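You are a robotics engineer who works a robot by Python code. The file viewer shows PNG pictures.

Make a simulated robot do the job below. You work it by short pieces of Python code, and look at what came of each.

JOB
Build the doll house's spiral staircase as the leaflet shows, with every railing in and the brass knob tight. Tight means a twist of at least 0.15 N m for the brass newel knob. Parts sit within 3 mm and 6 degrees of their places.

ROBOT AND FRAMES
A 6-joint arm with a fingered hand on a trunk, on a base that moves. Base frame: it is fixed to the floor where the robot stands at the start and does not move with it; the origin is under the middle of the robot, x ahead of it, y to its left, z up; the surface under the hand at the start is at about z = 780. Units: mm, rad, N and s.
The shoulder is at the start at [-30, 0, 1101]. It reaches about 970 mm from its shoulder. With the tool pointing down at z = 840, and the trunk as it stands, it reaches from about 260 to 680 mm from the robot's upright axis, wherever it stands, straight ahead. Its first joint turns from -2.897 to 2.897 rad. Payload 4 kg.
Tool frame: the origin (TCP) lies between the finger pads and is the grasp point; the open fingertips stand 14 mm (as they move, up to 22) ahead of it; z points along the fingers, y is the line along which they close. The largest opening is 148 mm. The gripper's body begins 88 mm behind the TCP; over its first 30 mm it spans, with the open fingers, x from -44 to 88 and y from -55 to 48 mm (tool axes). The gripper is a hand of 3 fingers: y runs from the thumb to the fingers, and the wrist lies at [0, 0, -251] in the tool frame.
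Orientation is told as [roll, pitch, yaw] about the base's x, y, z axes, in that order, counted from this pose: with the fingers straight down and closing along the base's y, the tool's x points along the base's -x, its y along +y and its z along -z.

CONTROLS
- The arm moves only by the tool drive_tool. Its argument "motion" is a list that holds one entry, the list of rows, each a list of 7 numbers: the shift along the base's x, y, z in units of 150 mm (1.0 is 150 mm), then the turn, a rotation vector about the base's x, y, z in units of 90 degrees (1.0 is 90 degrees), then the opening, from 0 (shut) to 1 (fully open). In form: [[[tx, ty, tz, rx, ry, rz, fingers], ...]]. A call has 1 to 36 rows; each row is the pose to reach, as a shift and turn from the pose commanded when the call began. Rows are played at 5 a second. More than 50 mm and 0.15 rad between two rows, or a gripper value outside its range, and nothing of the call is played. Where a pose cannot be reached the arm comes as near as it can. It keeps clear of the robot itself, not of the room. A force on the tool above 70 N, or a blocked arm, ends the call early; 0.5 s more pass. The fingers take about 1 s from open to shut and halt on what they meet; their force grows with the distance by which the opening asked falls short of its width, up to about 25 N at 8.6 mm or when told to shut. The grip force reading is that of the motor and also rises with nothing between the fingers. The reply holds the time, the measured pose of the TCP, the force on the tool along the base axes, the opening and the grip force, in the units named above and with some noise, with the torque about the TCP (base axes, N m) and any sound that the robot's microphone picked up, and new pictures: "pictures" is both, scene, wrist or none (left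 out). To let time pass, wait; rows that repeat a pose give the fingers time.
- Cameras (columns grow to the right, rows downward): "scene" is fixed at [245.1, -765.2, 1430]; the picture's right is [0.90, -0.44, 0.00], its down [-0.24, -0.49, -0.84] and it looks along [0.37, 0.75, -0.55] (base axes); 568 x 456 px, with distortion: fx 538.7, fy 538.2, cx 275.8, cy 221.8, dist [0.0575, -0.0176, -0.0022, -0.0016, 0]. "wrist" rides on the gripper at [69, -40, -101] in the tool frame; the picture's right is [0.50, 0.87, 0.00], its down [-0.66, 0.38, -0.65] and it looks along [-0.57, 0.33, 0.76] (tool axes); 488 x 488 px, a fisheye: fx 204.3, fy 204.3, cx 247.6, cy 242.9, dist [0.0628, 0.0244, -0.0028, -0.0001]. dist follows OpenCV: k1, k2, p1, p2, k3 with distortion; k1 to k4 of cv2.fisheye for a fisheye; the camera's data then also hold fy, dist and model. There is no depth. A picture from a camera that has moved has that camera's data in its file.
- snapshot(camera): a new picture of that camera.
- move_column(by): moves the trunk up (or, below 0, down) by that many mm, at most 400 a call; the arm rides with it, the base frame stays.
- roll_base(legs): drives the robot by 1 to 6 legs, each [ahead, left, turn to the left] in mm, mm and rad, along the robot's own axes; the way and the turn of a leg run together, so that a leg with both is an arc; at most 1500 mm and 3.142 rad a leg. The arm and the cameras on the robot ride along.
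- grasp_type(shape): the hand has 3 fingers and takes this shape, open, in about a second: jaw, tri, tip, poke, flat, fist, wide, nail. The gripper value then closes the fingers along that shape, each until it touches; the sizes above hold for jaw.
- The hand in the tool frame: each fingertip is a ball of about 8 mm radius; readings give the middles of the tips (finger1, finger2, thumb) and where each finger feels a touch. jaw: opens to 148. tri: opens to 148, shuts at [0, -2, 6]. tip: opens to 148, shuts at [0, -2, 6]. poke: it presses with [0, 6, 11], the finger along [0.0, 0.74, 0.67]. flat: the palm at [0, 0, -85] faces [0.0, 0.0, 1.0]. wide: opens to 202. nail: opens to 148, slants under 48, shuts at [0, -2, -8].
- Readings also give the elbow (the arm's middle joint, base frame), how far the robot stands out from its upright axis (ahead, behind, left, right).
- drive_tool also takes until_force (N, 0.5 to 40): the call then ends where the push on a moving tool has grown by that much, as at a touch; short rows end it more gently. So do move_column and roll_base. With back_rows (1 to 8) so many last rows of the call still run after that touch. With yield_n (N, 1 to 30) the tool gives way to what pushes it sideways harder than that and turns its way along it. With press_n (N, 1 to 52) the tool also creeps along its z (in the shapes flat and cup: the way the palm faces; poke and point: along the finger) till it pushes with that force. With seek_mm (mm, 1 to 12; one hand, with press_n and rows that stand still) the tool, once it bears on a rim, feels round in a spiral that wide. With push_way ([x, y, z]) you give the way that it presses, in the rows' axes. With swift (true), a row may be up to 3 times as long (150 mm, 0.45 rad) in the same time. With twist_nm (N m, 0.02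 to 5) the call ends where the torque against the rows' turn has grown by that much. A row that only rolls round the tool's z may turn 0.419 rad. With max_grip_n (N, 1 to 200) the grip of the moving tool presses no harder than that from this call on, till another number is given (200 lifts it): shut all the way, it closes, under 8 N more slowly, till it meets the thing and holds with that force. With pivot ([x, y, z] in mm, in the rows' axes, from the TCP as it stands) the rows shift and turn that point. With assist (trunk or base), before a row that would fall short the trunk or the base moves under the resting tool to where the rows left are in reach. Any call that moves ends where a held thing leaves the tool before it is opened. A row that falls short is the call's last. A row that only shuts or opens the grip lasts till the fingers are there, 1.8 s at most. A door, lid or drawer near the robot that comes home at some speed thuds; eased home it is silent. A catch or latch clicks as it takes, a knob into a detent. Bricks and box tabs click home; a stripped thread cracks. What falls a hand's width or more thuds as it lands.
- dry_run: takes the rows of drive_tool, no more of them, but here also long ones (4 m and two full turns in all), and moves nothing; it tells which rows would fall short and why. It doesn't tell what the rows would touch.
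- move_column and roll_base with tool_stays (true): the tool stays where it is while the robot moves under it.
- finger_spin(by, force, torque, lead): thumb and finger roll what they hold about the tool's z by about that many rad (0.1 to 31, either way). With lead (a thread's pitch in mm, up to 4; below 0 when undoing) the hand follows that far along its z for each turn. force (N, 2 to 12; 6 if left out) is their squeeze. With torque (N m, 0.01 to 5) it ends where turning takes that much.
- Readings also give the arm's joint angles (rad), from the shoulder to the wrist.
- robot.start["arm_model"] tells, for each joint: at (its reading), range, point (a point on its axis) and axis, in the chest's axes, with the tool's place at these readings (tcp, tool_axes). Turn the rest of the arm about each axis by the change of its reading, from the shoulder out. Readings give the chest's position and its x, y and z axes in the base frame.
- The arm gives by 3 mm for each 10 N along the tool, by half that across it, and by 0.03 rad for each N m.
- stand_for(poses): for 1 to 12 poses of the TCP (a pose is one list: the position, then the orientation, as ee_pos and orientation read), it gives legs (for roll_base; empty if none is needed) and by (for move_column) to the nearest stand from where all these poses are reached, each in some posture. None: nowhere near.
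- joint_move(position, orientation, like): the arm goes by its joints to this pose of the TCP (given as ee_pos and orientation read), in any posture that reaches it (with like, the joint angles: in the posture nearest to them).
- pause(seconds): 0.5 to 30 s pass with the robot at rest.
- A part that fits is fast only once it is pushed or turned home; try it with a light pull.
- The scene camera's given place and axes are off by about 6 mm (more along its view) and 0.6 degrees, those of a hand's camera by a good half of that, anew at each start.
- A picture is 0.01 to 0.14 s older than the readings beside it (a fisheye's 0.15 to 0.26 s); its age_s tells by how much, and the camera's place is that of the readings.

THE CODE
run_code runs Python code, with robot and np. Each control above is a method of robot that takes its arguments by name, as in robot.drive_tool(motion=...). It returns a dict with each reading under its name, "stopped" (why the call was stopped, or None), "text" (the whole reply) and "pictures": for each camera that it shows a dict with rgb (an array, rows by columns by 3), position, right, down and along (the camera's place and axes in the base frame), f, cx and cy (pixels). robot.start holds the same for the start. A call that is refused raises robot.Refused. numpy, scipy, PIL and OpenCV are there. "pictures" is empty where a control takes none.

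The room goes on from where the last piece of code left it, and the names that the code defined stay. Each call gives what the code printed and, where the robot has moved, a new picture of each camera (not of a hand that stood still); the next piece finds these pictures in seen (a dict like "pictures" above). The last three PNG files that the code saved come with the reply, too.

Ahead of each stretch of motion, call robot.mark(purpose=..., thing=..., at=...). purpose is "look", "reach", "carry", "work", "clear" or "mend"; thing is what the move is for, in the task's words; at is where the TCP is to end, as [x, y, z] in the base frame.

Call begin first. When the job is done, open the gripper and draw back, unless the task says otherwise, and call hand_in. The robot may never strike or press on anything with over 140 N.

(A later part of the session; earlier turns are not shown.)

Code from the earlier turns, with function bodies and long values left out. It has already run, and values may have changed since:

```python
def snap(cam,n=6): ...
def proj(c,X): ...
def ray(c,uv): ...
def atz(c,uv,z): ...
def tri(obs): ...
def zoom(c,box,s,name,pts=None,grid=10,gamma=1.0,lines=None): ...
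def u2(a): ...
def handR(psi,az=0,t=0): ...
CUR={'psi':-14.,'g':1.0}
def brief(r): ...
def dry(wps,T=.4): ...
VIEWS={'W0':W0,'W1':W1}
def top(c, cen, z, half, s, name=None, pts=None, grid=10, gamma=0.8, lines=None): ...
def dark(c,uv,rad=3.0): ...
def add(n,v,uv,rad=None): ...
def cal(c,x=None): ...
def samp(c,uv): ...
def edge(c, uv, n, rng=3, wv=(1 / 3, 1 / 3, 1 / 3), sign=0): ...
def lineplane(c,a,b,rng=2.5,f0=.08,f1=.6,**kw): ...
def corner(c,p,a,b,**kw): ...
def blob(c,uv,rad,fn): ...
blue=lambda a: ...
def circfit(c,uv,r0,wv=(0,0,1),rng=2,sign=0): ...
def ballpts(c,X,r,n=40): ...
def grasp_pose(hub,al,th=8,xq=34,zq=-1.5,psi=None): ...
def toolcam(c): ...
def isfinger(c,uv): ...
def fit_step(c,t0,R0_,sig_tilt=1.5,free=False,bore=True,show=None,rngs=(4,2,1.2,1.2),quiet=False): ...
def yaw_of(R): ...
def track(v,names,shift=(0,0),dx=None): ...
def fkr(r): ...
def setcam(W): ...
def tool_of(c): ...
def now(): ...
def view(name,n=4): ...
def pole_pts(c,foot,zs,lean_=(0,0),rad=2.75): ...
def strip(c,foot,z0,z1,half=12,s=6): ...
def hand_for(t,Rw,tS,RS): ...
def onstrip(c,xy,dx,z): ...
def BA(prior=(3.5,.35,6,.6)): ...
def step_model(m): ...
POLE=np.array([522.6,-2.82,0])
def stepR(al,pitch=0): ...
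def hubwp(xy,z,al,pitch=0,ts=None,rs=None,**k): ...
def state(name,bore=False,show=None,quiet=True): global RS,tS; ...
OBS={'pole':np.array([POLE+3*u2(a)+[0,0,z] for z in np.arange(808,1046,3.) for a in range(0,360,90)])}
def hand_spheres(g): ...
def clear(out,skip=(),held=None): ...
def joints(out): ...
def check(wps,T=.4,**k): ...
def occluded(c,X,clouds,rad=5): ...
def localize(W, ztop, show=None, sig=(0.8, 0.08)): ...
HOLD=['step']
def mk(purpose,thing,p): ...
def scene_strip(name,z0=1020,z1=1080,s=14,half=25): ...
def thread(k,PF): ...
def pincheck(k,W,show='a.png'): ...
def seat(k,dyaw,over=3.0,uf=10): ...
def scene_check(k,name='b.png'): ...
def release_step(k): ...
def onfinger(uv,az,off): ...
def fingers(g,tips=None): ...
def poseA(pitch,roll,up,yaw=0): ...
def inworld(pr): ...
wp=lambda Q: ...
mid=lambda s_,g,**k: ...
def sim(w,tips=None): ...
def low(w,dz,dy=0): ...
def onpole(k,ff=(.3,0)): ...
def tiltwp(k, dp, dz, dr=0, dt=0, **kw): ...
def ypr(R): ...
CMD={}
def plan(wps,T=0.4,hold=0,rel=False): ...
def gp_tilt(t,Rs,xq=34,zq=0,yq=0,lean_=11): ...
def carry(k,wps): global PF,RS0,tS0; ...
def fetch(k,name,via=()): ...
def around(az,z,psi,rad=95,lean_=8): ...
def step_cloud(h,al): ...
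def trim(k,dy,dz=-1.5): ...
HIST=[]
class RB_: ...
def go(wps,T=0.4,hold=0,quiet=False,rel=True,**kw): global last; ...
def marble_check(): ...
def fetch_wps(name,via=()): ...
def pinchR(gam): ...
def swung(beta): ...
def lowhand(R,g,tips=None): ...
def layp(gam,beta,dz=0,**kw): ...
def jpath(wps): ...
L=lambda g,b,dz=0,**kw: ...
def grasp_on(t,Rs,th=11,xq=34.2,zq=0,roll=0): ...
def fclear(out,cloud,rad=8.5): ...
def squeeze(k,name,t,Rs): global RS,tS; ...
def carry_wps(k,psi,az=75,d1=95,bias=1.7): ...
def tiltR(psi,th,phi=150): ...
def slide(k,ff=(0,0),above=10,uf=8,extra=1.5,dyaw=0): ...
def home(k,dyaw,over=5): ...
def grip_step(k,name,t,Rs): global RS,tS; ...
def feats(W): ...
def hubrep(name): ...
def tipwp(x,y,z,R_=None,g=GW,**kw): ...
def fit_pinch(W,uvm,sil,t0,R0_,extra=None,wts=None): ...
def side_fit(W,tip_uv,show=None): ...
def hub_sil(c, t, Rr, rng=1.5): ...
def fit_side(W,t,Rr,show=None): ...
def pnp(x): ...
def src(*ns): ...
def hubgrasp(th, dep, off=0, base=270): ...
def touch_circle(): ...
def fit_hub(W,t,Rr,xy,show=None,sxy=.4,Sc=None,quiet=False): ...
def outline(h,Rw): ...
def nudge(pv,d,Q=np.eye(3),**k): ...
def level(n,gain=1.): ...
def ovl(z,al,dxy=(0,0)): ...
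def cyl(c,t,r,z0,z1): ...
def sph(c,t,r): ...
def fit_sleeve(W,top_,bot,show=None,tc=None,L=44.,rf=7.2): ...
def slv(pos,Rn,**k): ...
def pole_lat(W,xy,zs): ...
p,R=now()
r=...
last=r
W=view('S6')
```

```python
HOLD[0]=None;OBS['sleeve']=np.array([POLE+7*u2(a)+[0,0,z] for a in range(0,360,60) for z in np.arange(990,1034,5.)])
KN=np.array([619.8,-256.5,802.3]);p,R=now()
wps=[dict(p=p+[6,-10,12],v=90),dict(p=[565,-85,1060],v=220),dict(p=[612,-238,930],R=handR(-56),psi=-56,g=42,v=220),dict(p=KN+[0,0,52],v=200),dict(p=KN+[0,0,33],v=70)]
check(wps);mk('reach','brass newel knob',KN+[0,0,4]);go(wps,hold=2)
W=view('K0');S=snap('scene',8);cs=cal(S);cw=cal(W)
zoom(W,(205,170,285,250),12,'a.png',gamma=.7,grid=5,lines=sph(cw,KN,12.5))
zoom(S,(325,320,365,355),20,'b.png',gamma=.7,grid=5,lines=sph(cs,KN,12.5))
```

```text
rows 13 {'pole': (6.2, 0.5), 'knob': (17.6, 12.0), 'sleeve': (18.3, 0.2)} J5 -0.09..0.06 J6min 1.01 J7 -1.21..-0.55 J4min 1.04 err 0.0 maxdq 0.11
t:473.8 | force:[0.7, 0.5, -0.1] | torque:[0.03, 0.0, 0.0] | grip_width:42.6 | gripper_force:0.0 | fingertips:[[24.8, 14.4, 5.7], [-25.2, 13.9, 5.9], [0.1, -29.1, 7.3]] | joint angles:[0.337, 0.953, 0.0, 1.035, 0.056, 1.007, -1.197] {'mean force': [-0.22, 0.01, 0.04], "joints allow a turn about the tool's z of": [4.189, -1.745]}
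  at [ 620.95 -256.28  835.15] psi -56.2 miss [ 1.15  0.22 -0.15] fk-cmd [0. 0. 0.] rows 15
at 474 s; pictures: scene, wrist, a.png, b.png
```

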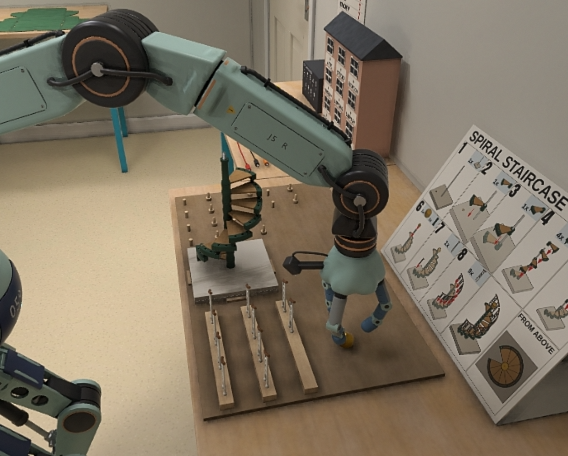

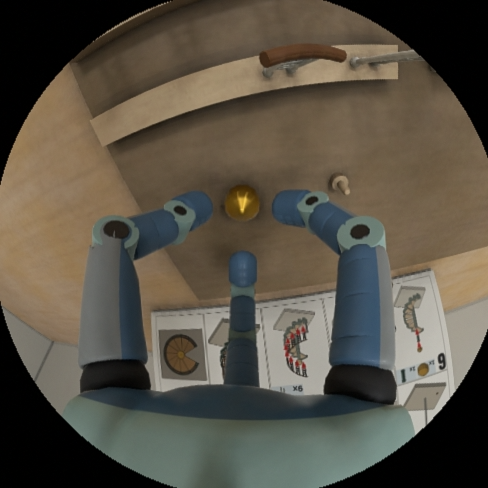

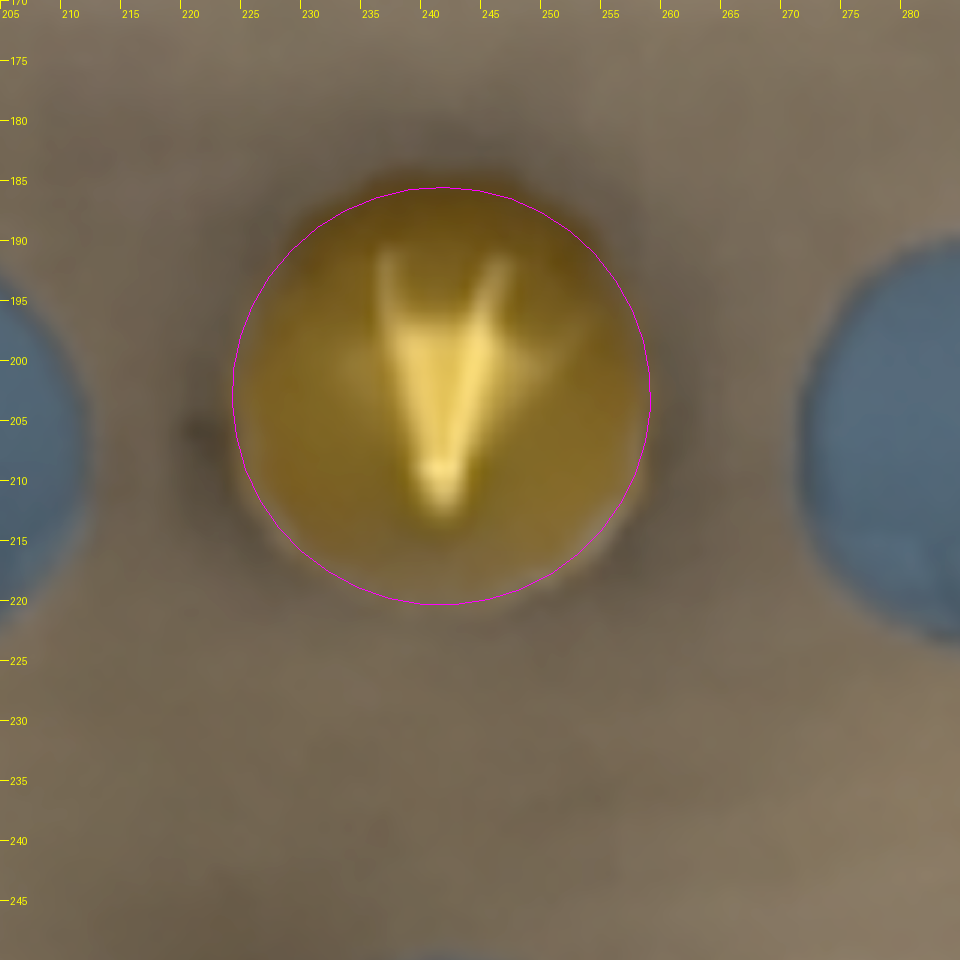

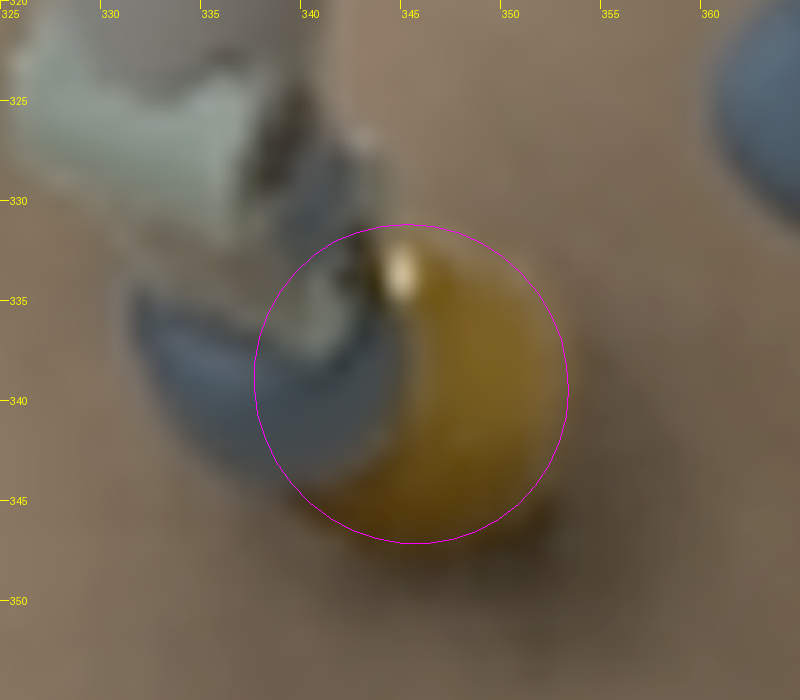

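```python
print([ (z,atz(cw,(241.8,202.6),z).round(1)) for z in(801,802.3,803.5)],[(z,atz(cw,(242,212),z).round(1)) for z in(812,815,818)])
p,R=now();pg=np.array([619.5,-256.4,806.0]);mk('reach','brass newel knob',pg)
go([dict(p=pg+[0,0,5],g=32,v=25),dict(p=pg,v=10)],T=.2,hold=2,until_force=2)
W=view('K1');cw=cal(W);zoom(W,(205,185,285,265),12,'a.png',gamma=.7,grid=5,lines=sph(cw,KN,12.5))
```

```text
[(801, array([ 620.1, -256.7,  801. ])), (802.3, array([ 619.5, -256.3,  802.3])), (803.5, array([ 618.9, -256. ,  803.5]))] [(812, array([ 621.3, -256.8,  812. ])), (815, array([ 619.6, -255.9,  815. ])), (818, array([ 617.9, -254.9,  818. ]))]
t:476.2 | force:[0.7, 0.1, -0.2] | torque:[0.0, 0.01, -0.04] | grip_width:32.1 | gripper_force:0.0 | fingertips:[[20.3, 12.2, 6.0], [-20.1, 11.7, 6.1], [-0.4, -24.4, 6.1]] | joint angles:[0.335, 0.997, 0.0, 1.033, 0.058, 0.965, -1.199] {'mean force': [-0.06, -0.43, -0.01], "joints allow a turn about the tool's z of": [4.189, -1.745]}
  at [ 620.16 -255.68  806.54] psi -56.2 miss [0.66 0.72 0.54] fk-cmd [0.66 0.72 0.54] rows 11
at 476 s; pictures: scene, wrist, a.png
```

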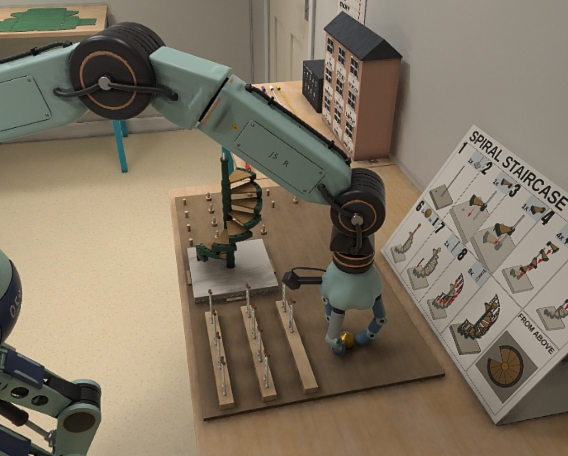

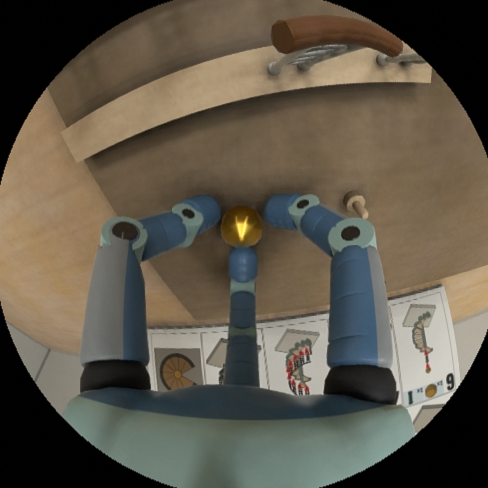

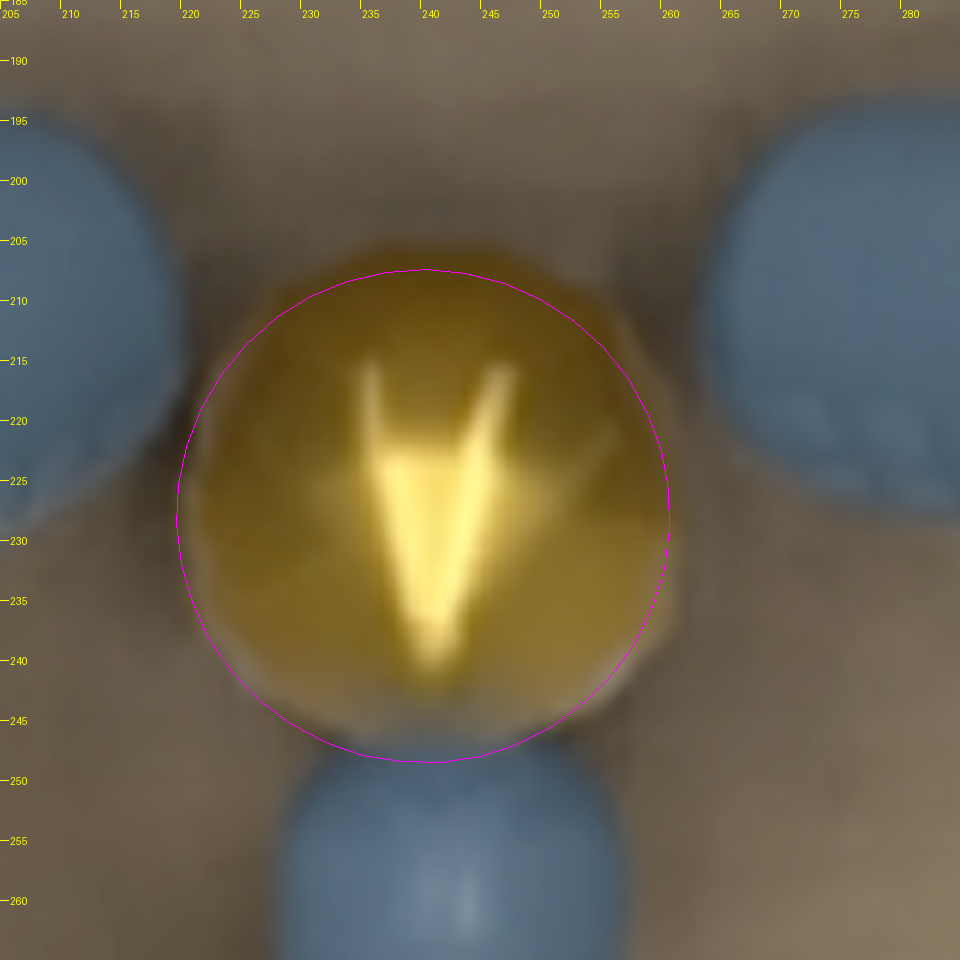

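```python
print(tri([(cw,(241,226.4)),(cal(VIEWS['K0']),(241.8,202.6))]),tri([(cw,(241,239.5)),(cal(VIEWS['K0']),(242,212))]))
p,R=now();go([dict(p=p+[-.4,-.5,-1.6],g=29,t=.3),dict(g=0,t=.8)],T=.2,hold=3,max_grip_n=10)
W=view('K2');cw=cal(W);print(touch_circle());zoom(W,(205,185,285,265),12,'a.png',gamma=.7,grid=5)
```

```text
(array([ 622.22, -257.65,  796.96]), [array([-0.32, -0.01]), array([0.28, 0.01])]) (array([ 622.8 , -257.5 ,  809.36]), [array([-0.24, -0.01]), array([0.21, 0.01])])
t:478.6 | force:[-0.1, 0.1, 0.5] | torque:[-0.04, -0.01, -0.01] | grip_width:26.7 | gripper_force:10.2 | fingertips:[[14.8, 9.1, 4.2], [-15.4, 7.9, 4.2], [-0.4, -17.8, 5.7]] | joint angles:[0.337, 0.998, 0.0, 1.038, 0.058, 0.96, -1.201] {'mean force': [0.05, 0.1, 0.14], 'touch': [[11.7, 5.2, 4.1], [-9.1, 5.2, 4.9], [0.7, -14.2, 5.5]], "joints allow a turn about the tool's z of": [4.189, -1.745]}
  at [ 618.4  -256.37  804.42] psi -56.2 miss [-1.37 -0.2  -0.53] fk-cmd [-0.84  0.38 -0.09] rows 10
(array([ 1.3 , -1.72, 12.49]), array([ 0.05, -0.31, 17.5 ]))
at 479 s; pictures: scene, wrist, a.png
```

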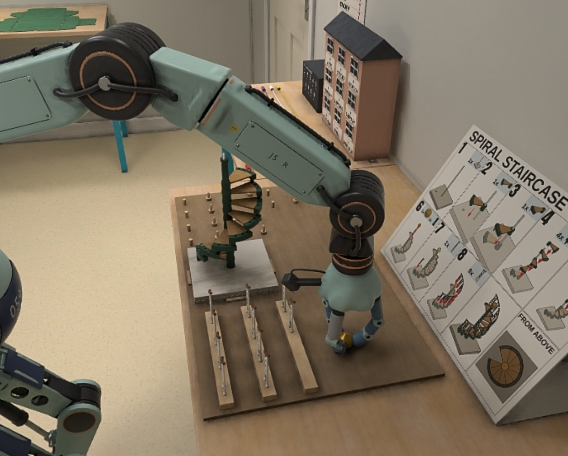

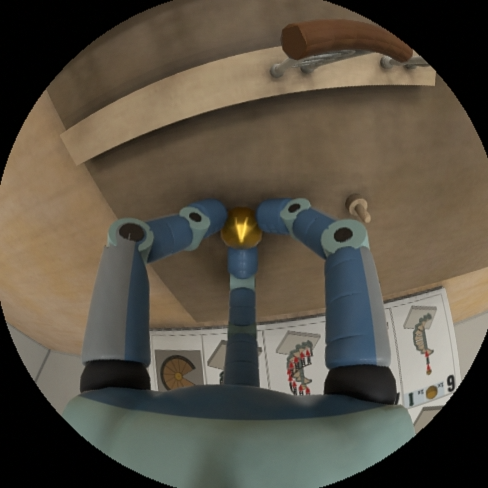

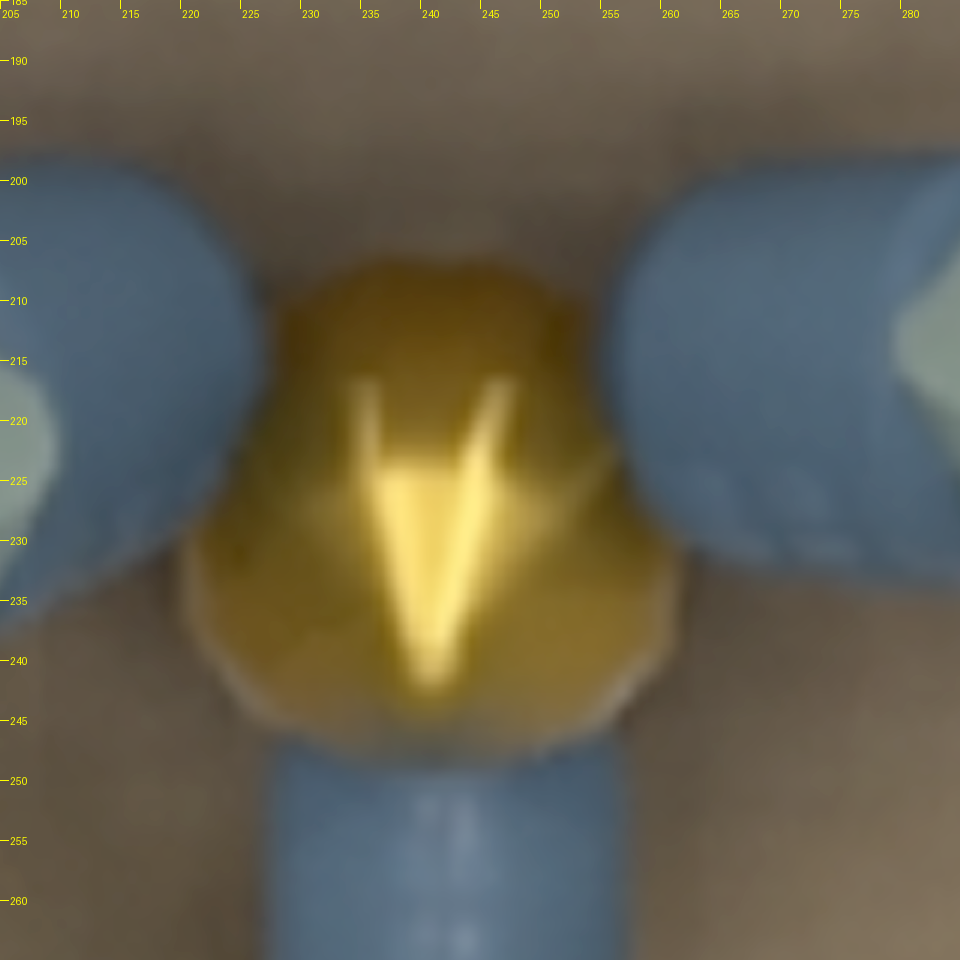

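```python
tc=toolcam(W)
for uv in((241,228),(241,241)):
    r_=ray(tc,uv);s_=-(tc['position'][:2]-[0,-.3])@r_[:2]/(r_[:2]@r_[:2]);print(tc['position']+s_*r_)
HOLD[0]='knob';p,R=now();del OBS['knob'];Rk=handR(-52)
wps=[dict(p=p+[0,0,30],v=80),dict(p=[605,-200,975],v=220),dict(p=[550,-55,1078],R=Rk,psi=-52,v=220),dict(p=[521.7,-2,1075],v=90),dict(p=[521.7,-2,1068],v=30)]
check(wps,held=np.array([12.5*u2(a)+[0,0,z] for a in range(0,360,45) for z in(0,15)]));mk('carry','brass newel knob',wps[-1]['p']);go(wps,hold=2)
W=view('K3');cw=cal(W);print(touch_circle());p,R=now()
zoom(W,(205,175,285,265),11,'a.png',gamma=.7,grid=5,lines=[proj(cw,[np.r_[p[:2],z] for z in np.arange(990,1080,5.)])]);S=scene_strip('b.png',1025,1090,s=14)
```

```text
[-0.09 -0.47  4.05]
[ 0.05 -0.2  -8.09]
rows 17 {'pole': (9.0, 16.0), 'rails': (22.3, 0.0), 'sleeve': (23.4, 16.0)} J5 -0.00..0.06 J6min 0.97 J7 -1.20..-0.90 J4min 1.04 err 0.0 maxdq 0.09
t:482.5 | force:[-0.4, 0.3, 0.0] | torque:[0.01, -0.04, 0.0] | grip_width:26.6 | gripper_force:10.2 | fingertips:[[14.8, 9.1, 4.2], [-15.4, 7.9, 4.2], [-0.4, -17.8, 5.7]] | joint angles:[-0.009, 0.145, 0.0, 1.761, -0.002, 1.086, -0.899] {'mean force': [-0.1, -0.24, -0.97], 'touch': [[10.8, 4.9, 4.6], [-9.8, 5.0, 3.7], [1.7, -13.4, 5.2]], "joints allow a turn about the tool's z of": [3.84, -2.094]}
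  at [ 521.04   -1.89 1068.4 ] psi -51.9 miss [-0.66  0.11  0.4 ] fk-cmd [-1.49  0.49  0.31] rows 19
(array([ 0.47, -1.38, 12.09]), array([ 0.05, -0.31, 17.5 ]))
at 483 s; pictures: scene, wrist, a.png, b.png
```

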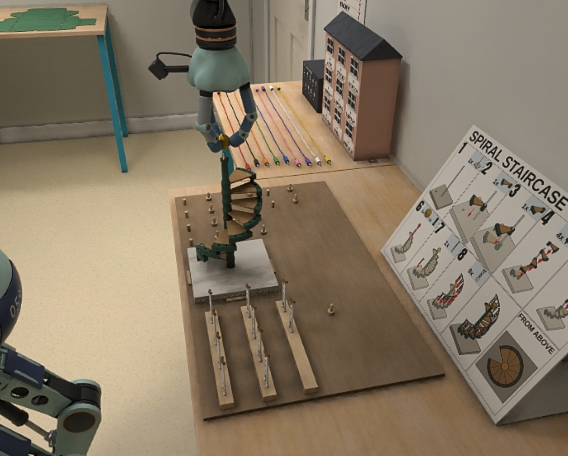

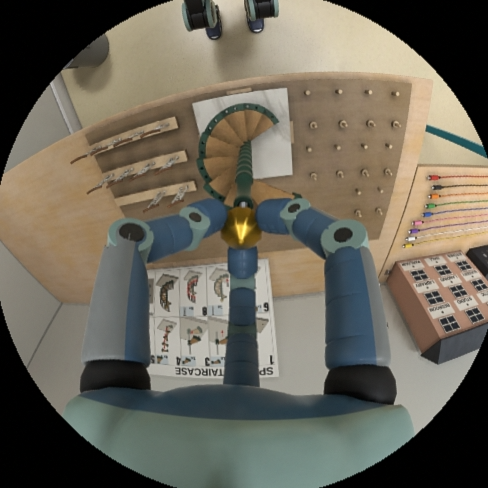

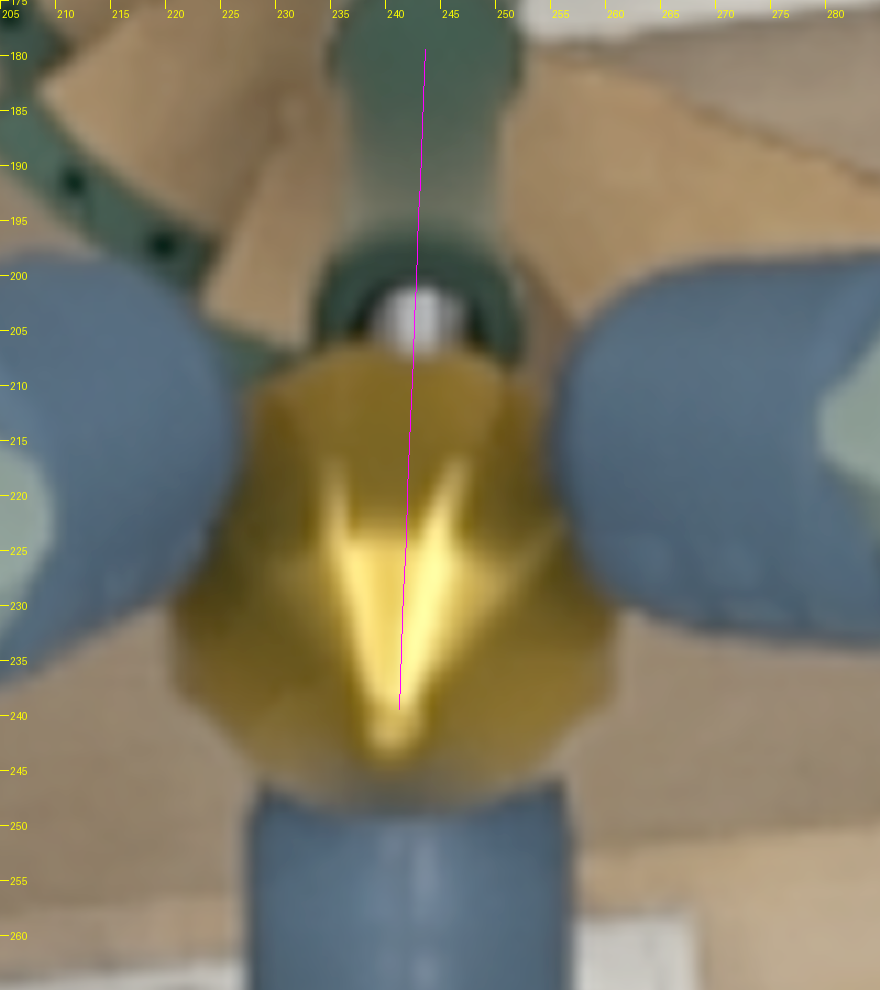

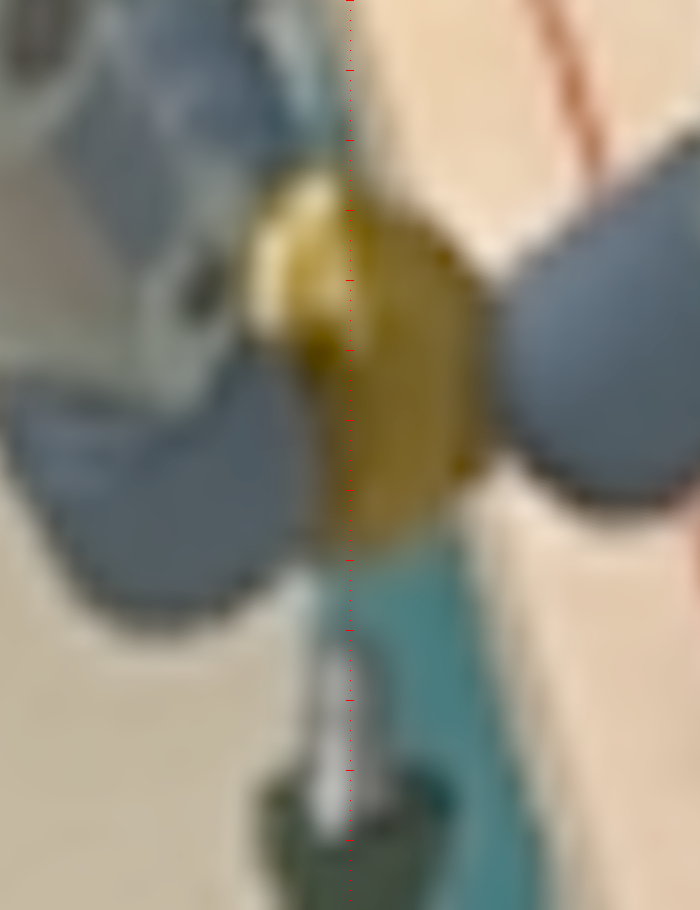

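```python
p,R=now();go([dict(p=p+[1.6,-.2,-5.5],t=.4)],T=.2,hold=2,until_force=3)
W=view('K4');cw=cal(W);p,R=now();print(R[:,2])
zoom(W,(205,175,285,265),11,'a.png',gamma=.7,grid=5,lines=[proj(cw,[np.r_[p[:2],z] for z in np.arange(990,1080,5.)])]);S=scene_strip('b.png',1025,1090,s=14)
```

```text
t:483.7 | force:[0.2, -0.6, -0.6] | torque:[-0.02, 0.0, 0.0] | grip_width:26.6 | gripper_force:9.9 | fingertips:[[14.8, 9.1, 4.2], [-15.4, 7.9, 4.2], [-0.4, -17.8, 5.7]] | joint angles:[-0.009, 0.157, 0.0, 1.761, -0.002, 1.072, -0.899] {'mean force': [0.29, -0.29, -0.62], 'touch': [[11.4, 5.6, 4.1], [-10.5, 4.7, 4.1], [1.7, -13.5, 5.6]], "joints allow a turn about the tool's z of": [3.84, -2.094]}
  at [ 524.04   -2.63 1062.75] psi -51.9 miss [ 1.4  -0.53 -0.15] fk-cmd [ 0.2  -0.14  0.1 ] rows 5
[-0. -0. -1.]
at 484 s; pictures: scene, wrist, a.png, b.png
```

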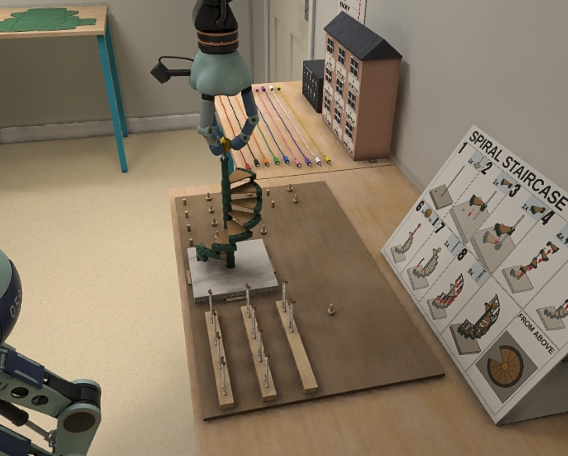

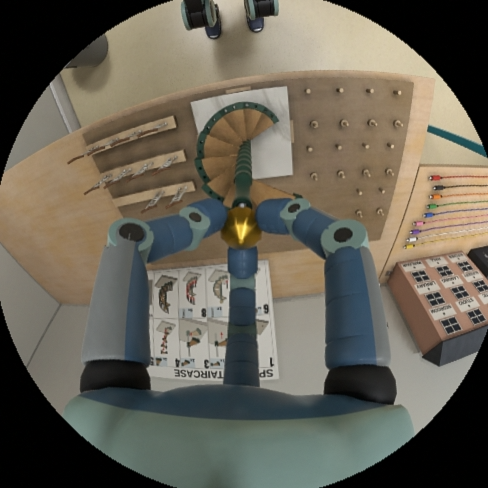

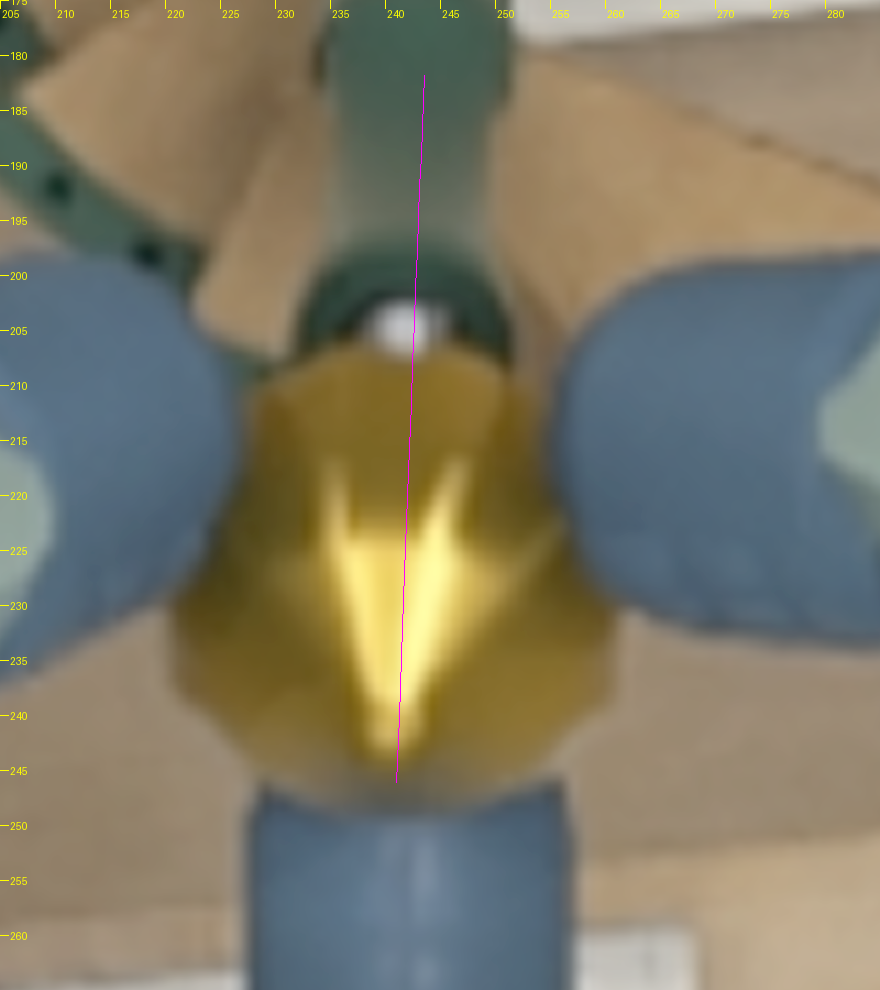

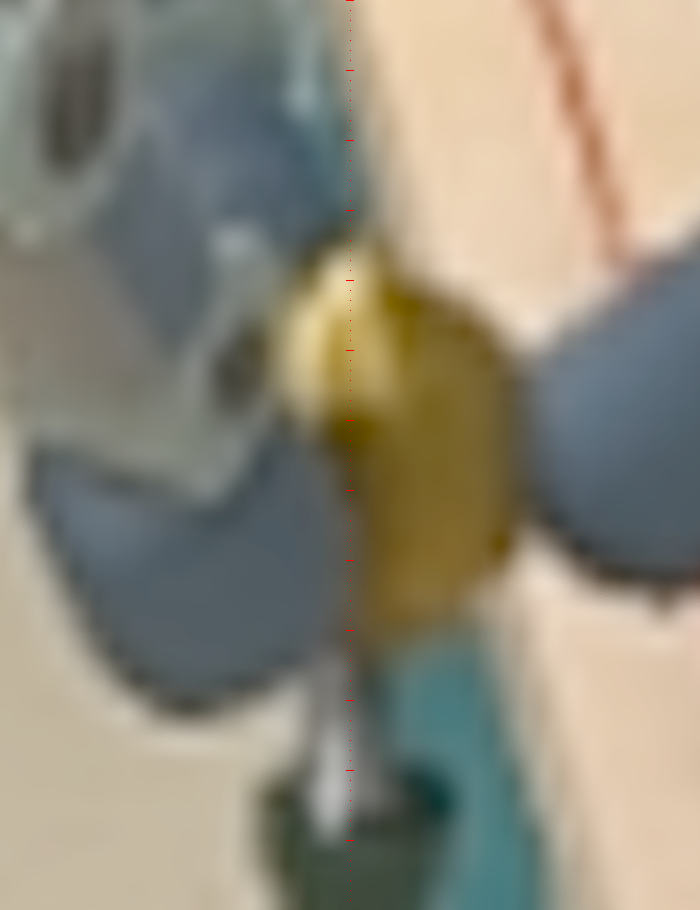

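```python
p,R=now();mk('work','brass newel knob',p+[0,0,-14]);go([dict(p=p+[-.4,0,-2],t=.3),dict(p=p+[-.4,0,-15],v=8)],T=.2,hold=2,until_force=3)
W=view('K5');cw=cal(W);p,R=now();print(R[:,2])
zoom(W,(205,175,285,265),11,'a.png',gamma=.7,grid=5,lines=[proj(cw,[np.r_[p[:2],z] for z in np.arange(990,1070,5.)])]);S=scene_strip('b.png',1025,1090,s=14)
```

```text
t:486.3 | stopped:stopped in row 11: the force on the tool changed by as much as was asked; the commanded pose now lies on the row's line, as far along as the tool got | force:[0.2, -0.1, 1.4] | torque:[-0.01, 0.01, 0.01] | grip_width:26.1 | gripper_force:9.5 | fingertips:[[13.7, 8.2, 3.9], [-12.9, 7.8, 4.0], [0.3, -17.5, 3.7]] | joint angles:[-0.007, 0.166, 0.0, 1.78, -0.002, 1.044, -0.901] {'touch': [[10.9, 5.8, 3.4], [-9.6, 6.5, 3.0], [1.3, -13.1, 3.9]], "joints allow a turn about the tool's z of": [3.84, -2.094], 'stopped in row 11': "the force on the tool changed by as much as was asked; the commanded pose now lies on the row's line, as far along as the tool got"}
  at [ 523.12   -3.43 1052.46] psi -51.9 miss [-0.52 -0.81  4.71] fk-cmd [0. 0. 0.] rows 13
[-0. -0. -1.]
at 486 s; pictures: scene, wrist, a.png, b.png
```

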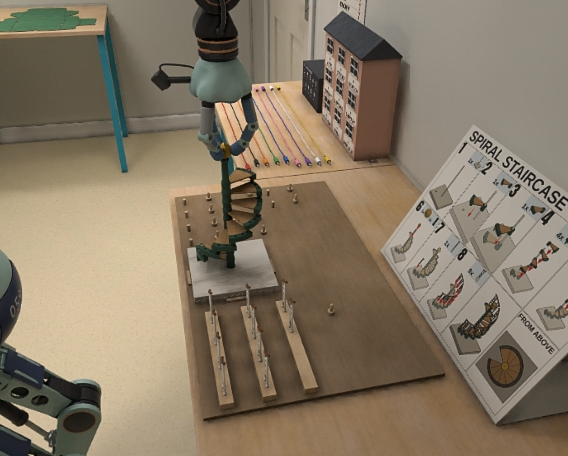

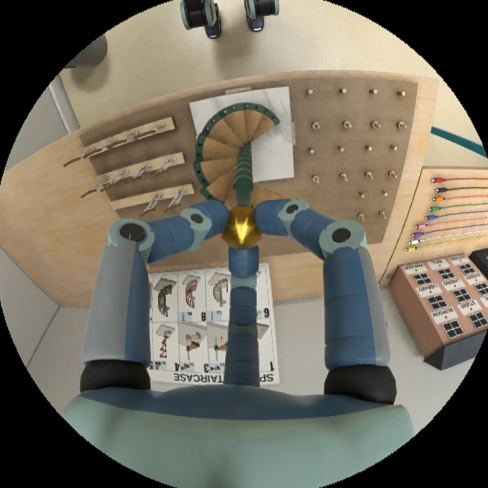

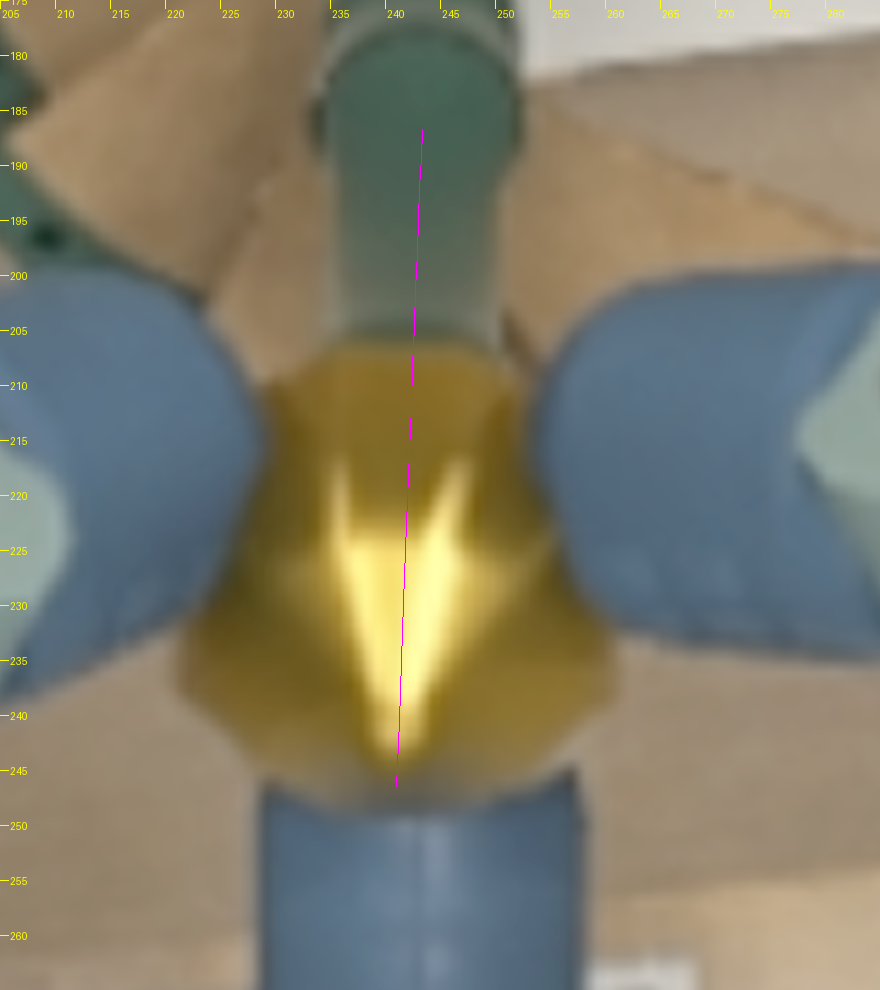

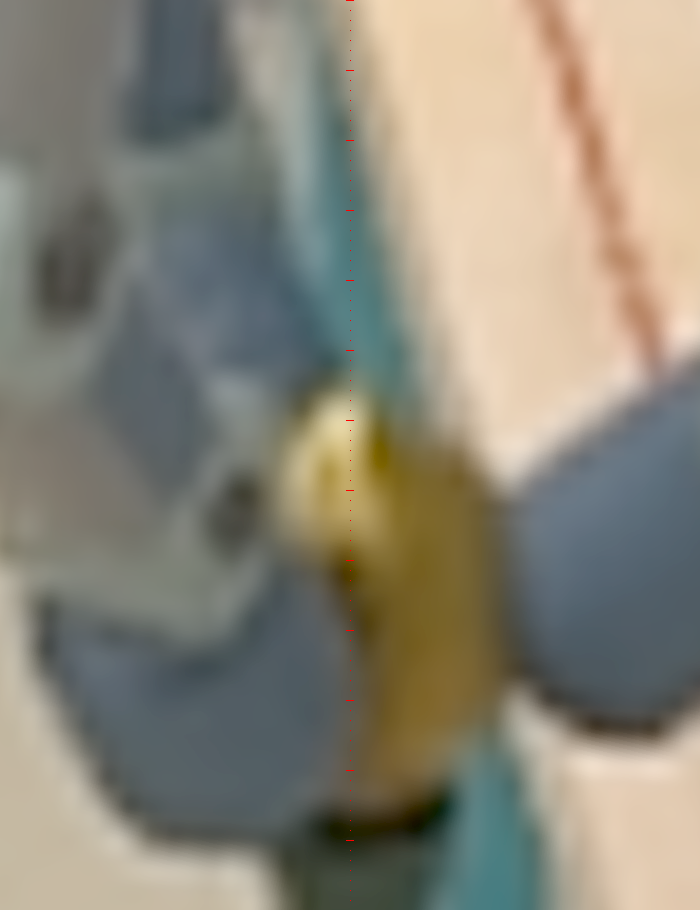

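```python
def spin(ang,g=0,step=.4,hold=2,pre=0,dz=0,**kw):
    # ang>0: clockwise seen from above
    global last
    p,R=now();n=int(np.ceil(abs(ang)/step));ax=R[:,2];rows=[[0,0,0,0,0,0,g/148]]*pre
    rows+=[[0,0,dz/150*(i+1)/n]+list(ax*ang*(i+1)/n/(np.pi/2))+[g/148] for i in range(n)];rows+=[rows[-1]]*hold
    q0=last['joint angles'][6];r=robot.drive_tool(motion=[[[float(x) for x in r_] for r_ in rows]],**kw);last=r;CMD.clear();CUR['g']=g/148
    CUR['psi']-=np.degrees(r['joint angles'][6]-q0);brief(r);p2,R2=now();print('  at',p2,'psi %.1f'%CUR['psi'],'dz %.2f'%(p2[2]-p[2]),R2[:,2]);return r
def knobz(S):
    # height of the knob's tip in the scene strip
    im=strip(cal(S),POLE,1040,1075,s=10,half=6).astype(float);y=(im[...,0]+im[...,1]-2*im[...,2])[:,40:80].mean(1);return y
mk('work','brass newel knob',now()[0]+[0,0,-1]);spin(3.75,press_n=2.5,twist_nm=.1)
W=view('K6');cw=cal(W);p,R=now()
zoom(W,(205,175,285,265),11,'a.png',gamma=.7,grid=5,lines=[proj(cw,[np.r_[p[:2],z] for z in np.arange(990,1070,5.)])]);S=scene_strip('b.png',1015,1080,s=14)
```

```text
t:489.0 | force:[-3.0, 0.9, 3.1] | torque:[0.06, 0.0, -0.02] | grip_width:23.1 | gripper_force:10.2 | fingertips:[[13.7, 8.2, 3.9], [-13.9, 8.0, 4.9], [-0.7, -17.2, 5.4]] | joint angles:[-0.005, 0.168, 0.0, 1.78, 0.0, 1.047, 2.848] {'mean force': [-3.04, -0.55, 2.07], 'touch': [[11.2, 5.7, 3.9], [-10.5, 5.7, 5.3], [-0.3, -12.8, 5.3]], "joints allow a turn about the tool's z of": [0.175, -5.76]}
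  at [ 521.75   -3.73 1051.75] psi -266.9 dz -0.71 [-0.01  0.   -1.  ]
at 489 s; pictures: scene, wrist, a.png, b.png
```

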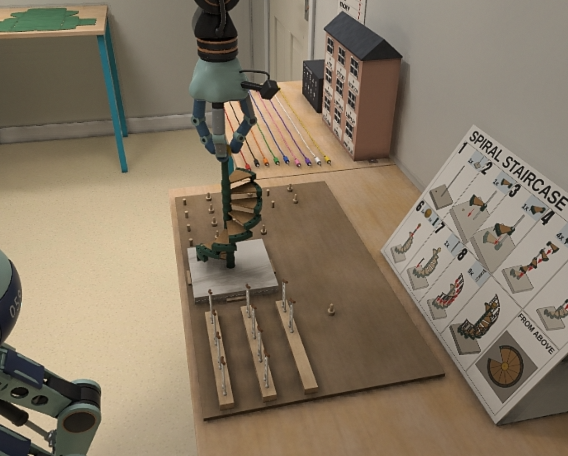

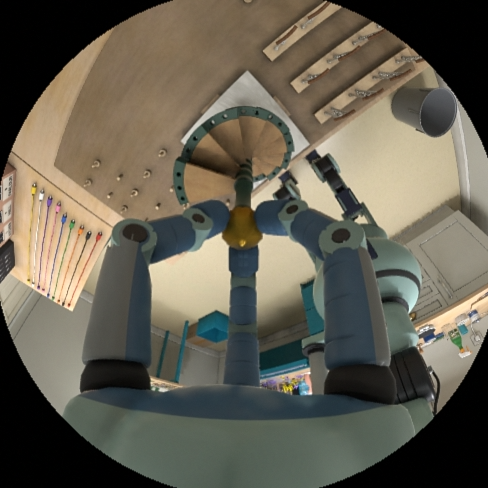

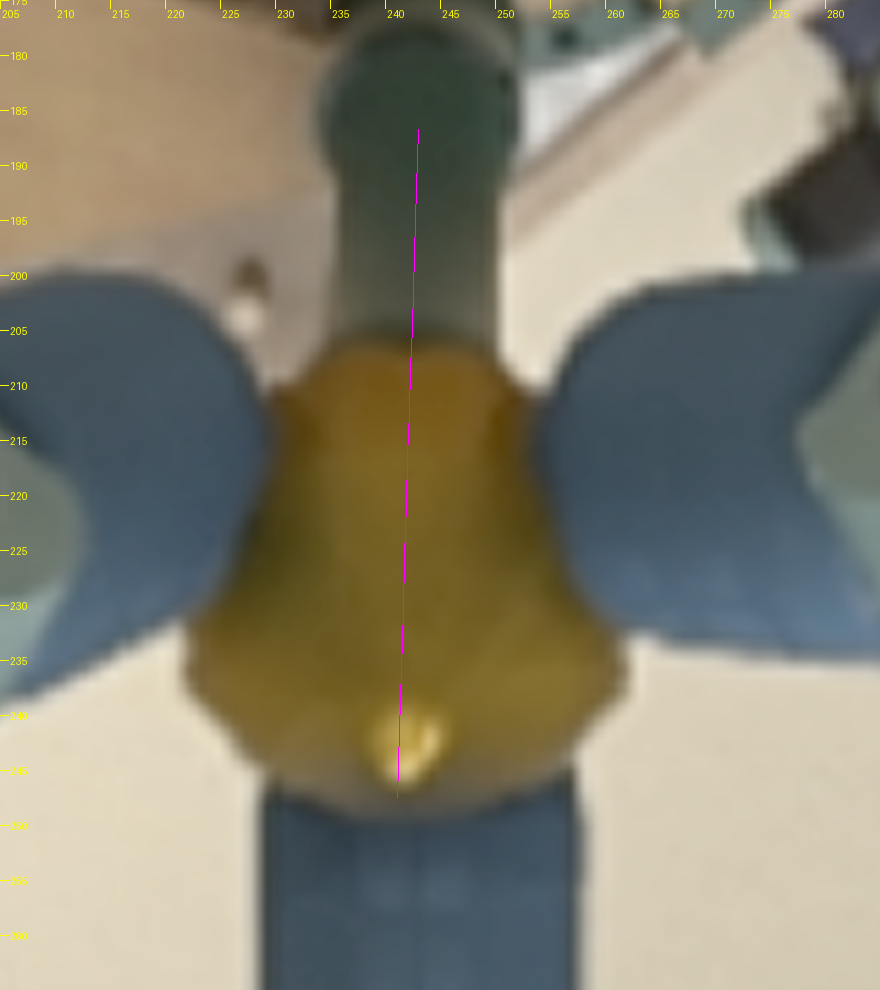

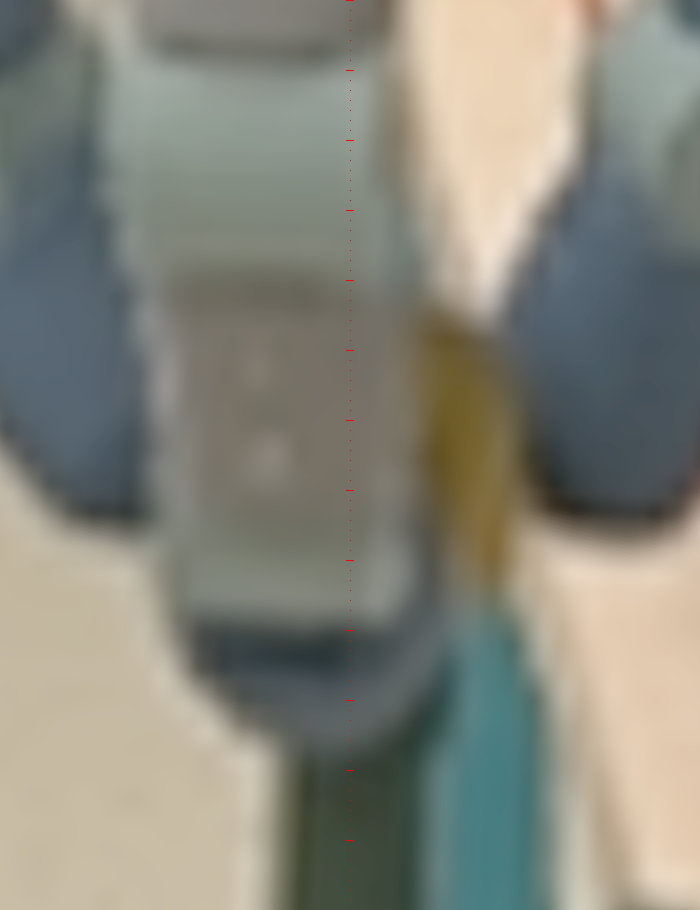

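```python
def rewind(to=-2.9,d=(0,0,0),g=33,fg=12):
    global last
    p,R=now();ang=to-last['joint angles'][6];n=int(np.ceil(abs(ang)/.41));ax=R[:,2];d=np.array(d,float)/150
    rows=[[0,0,0,0,0,0,g/148]]+[list(d*(i+1)/n)+list(ax*ang*(i+1)/n/(np.pi/2))+[g/148] for i in range(n)]
    rows+=[rows[-1][:6]+[28/148],rows[-1][:6]+[0]]
    q0=last['joint angles'][6];r=robot.drive_tool(motion=[[[float(x) for x in r_] for r_ in rows]],max_grip_n=fg);last=r;CMD.clear();CUR['g']=0
    CUR['psi']-=np.degrees(r['joint angles'][6]-q0);brief(r);print('  at',now()[0],'psi %.1f'%CUR['psi']);return r
rewind(d=(-.6,.4,.2))
W=view('K7');cw=cal(W);p,R=now()
zoom(W,(205,175,285,265),11,'a.png',gamma=.7,grid=5,lines=[proj(cw,[np.r_[p[:2],z] for z in np.arange(990,1070,5.)])]);S=scene_strip('b.png',1015,1080,s=14)
```

```text
t:494.5 | force:[0.5, -0.6, 0.4] | torque:[0.01, -0.02, -0.01] | grip_width:23.1 | gripper_force:11.9 | fingertips:[[16.8, 9.4, 4.2], [-15.5, 8.2, 4.9], [0.7, -18.4, 4.7]] | joint angles:[-0.01, 0.169, 0.0, 1.778, -0.007, 1.047, -2.894] {'mean force': [0.33, 0.25, 0.44], 'touch': [[11.1, 6.6, 5.2], [-10.2, 6.0, 4.7], [0.1, -12.1, 5.0]], "joints allow a turn about the tool's z of": [5.76, 0.0]}
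  at [ 523.22   -3.04 1051.66] psi 62.6
at 495 s; pictures: scene, wrist, a.png, b.png
```

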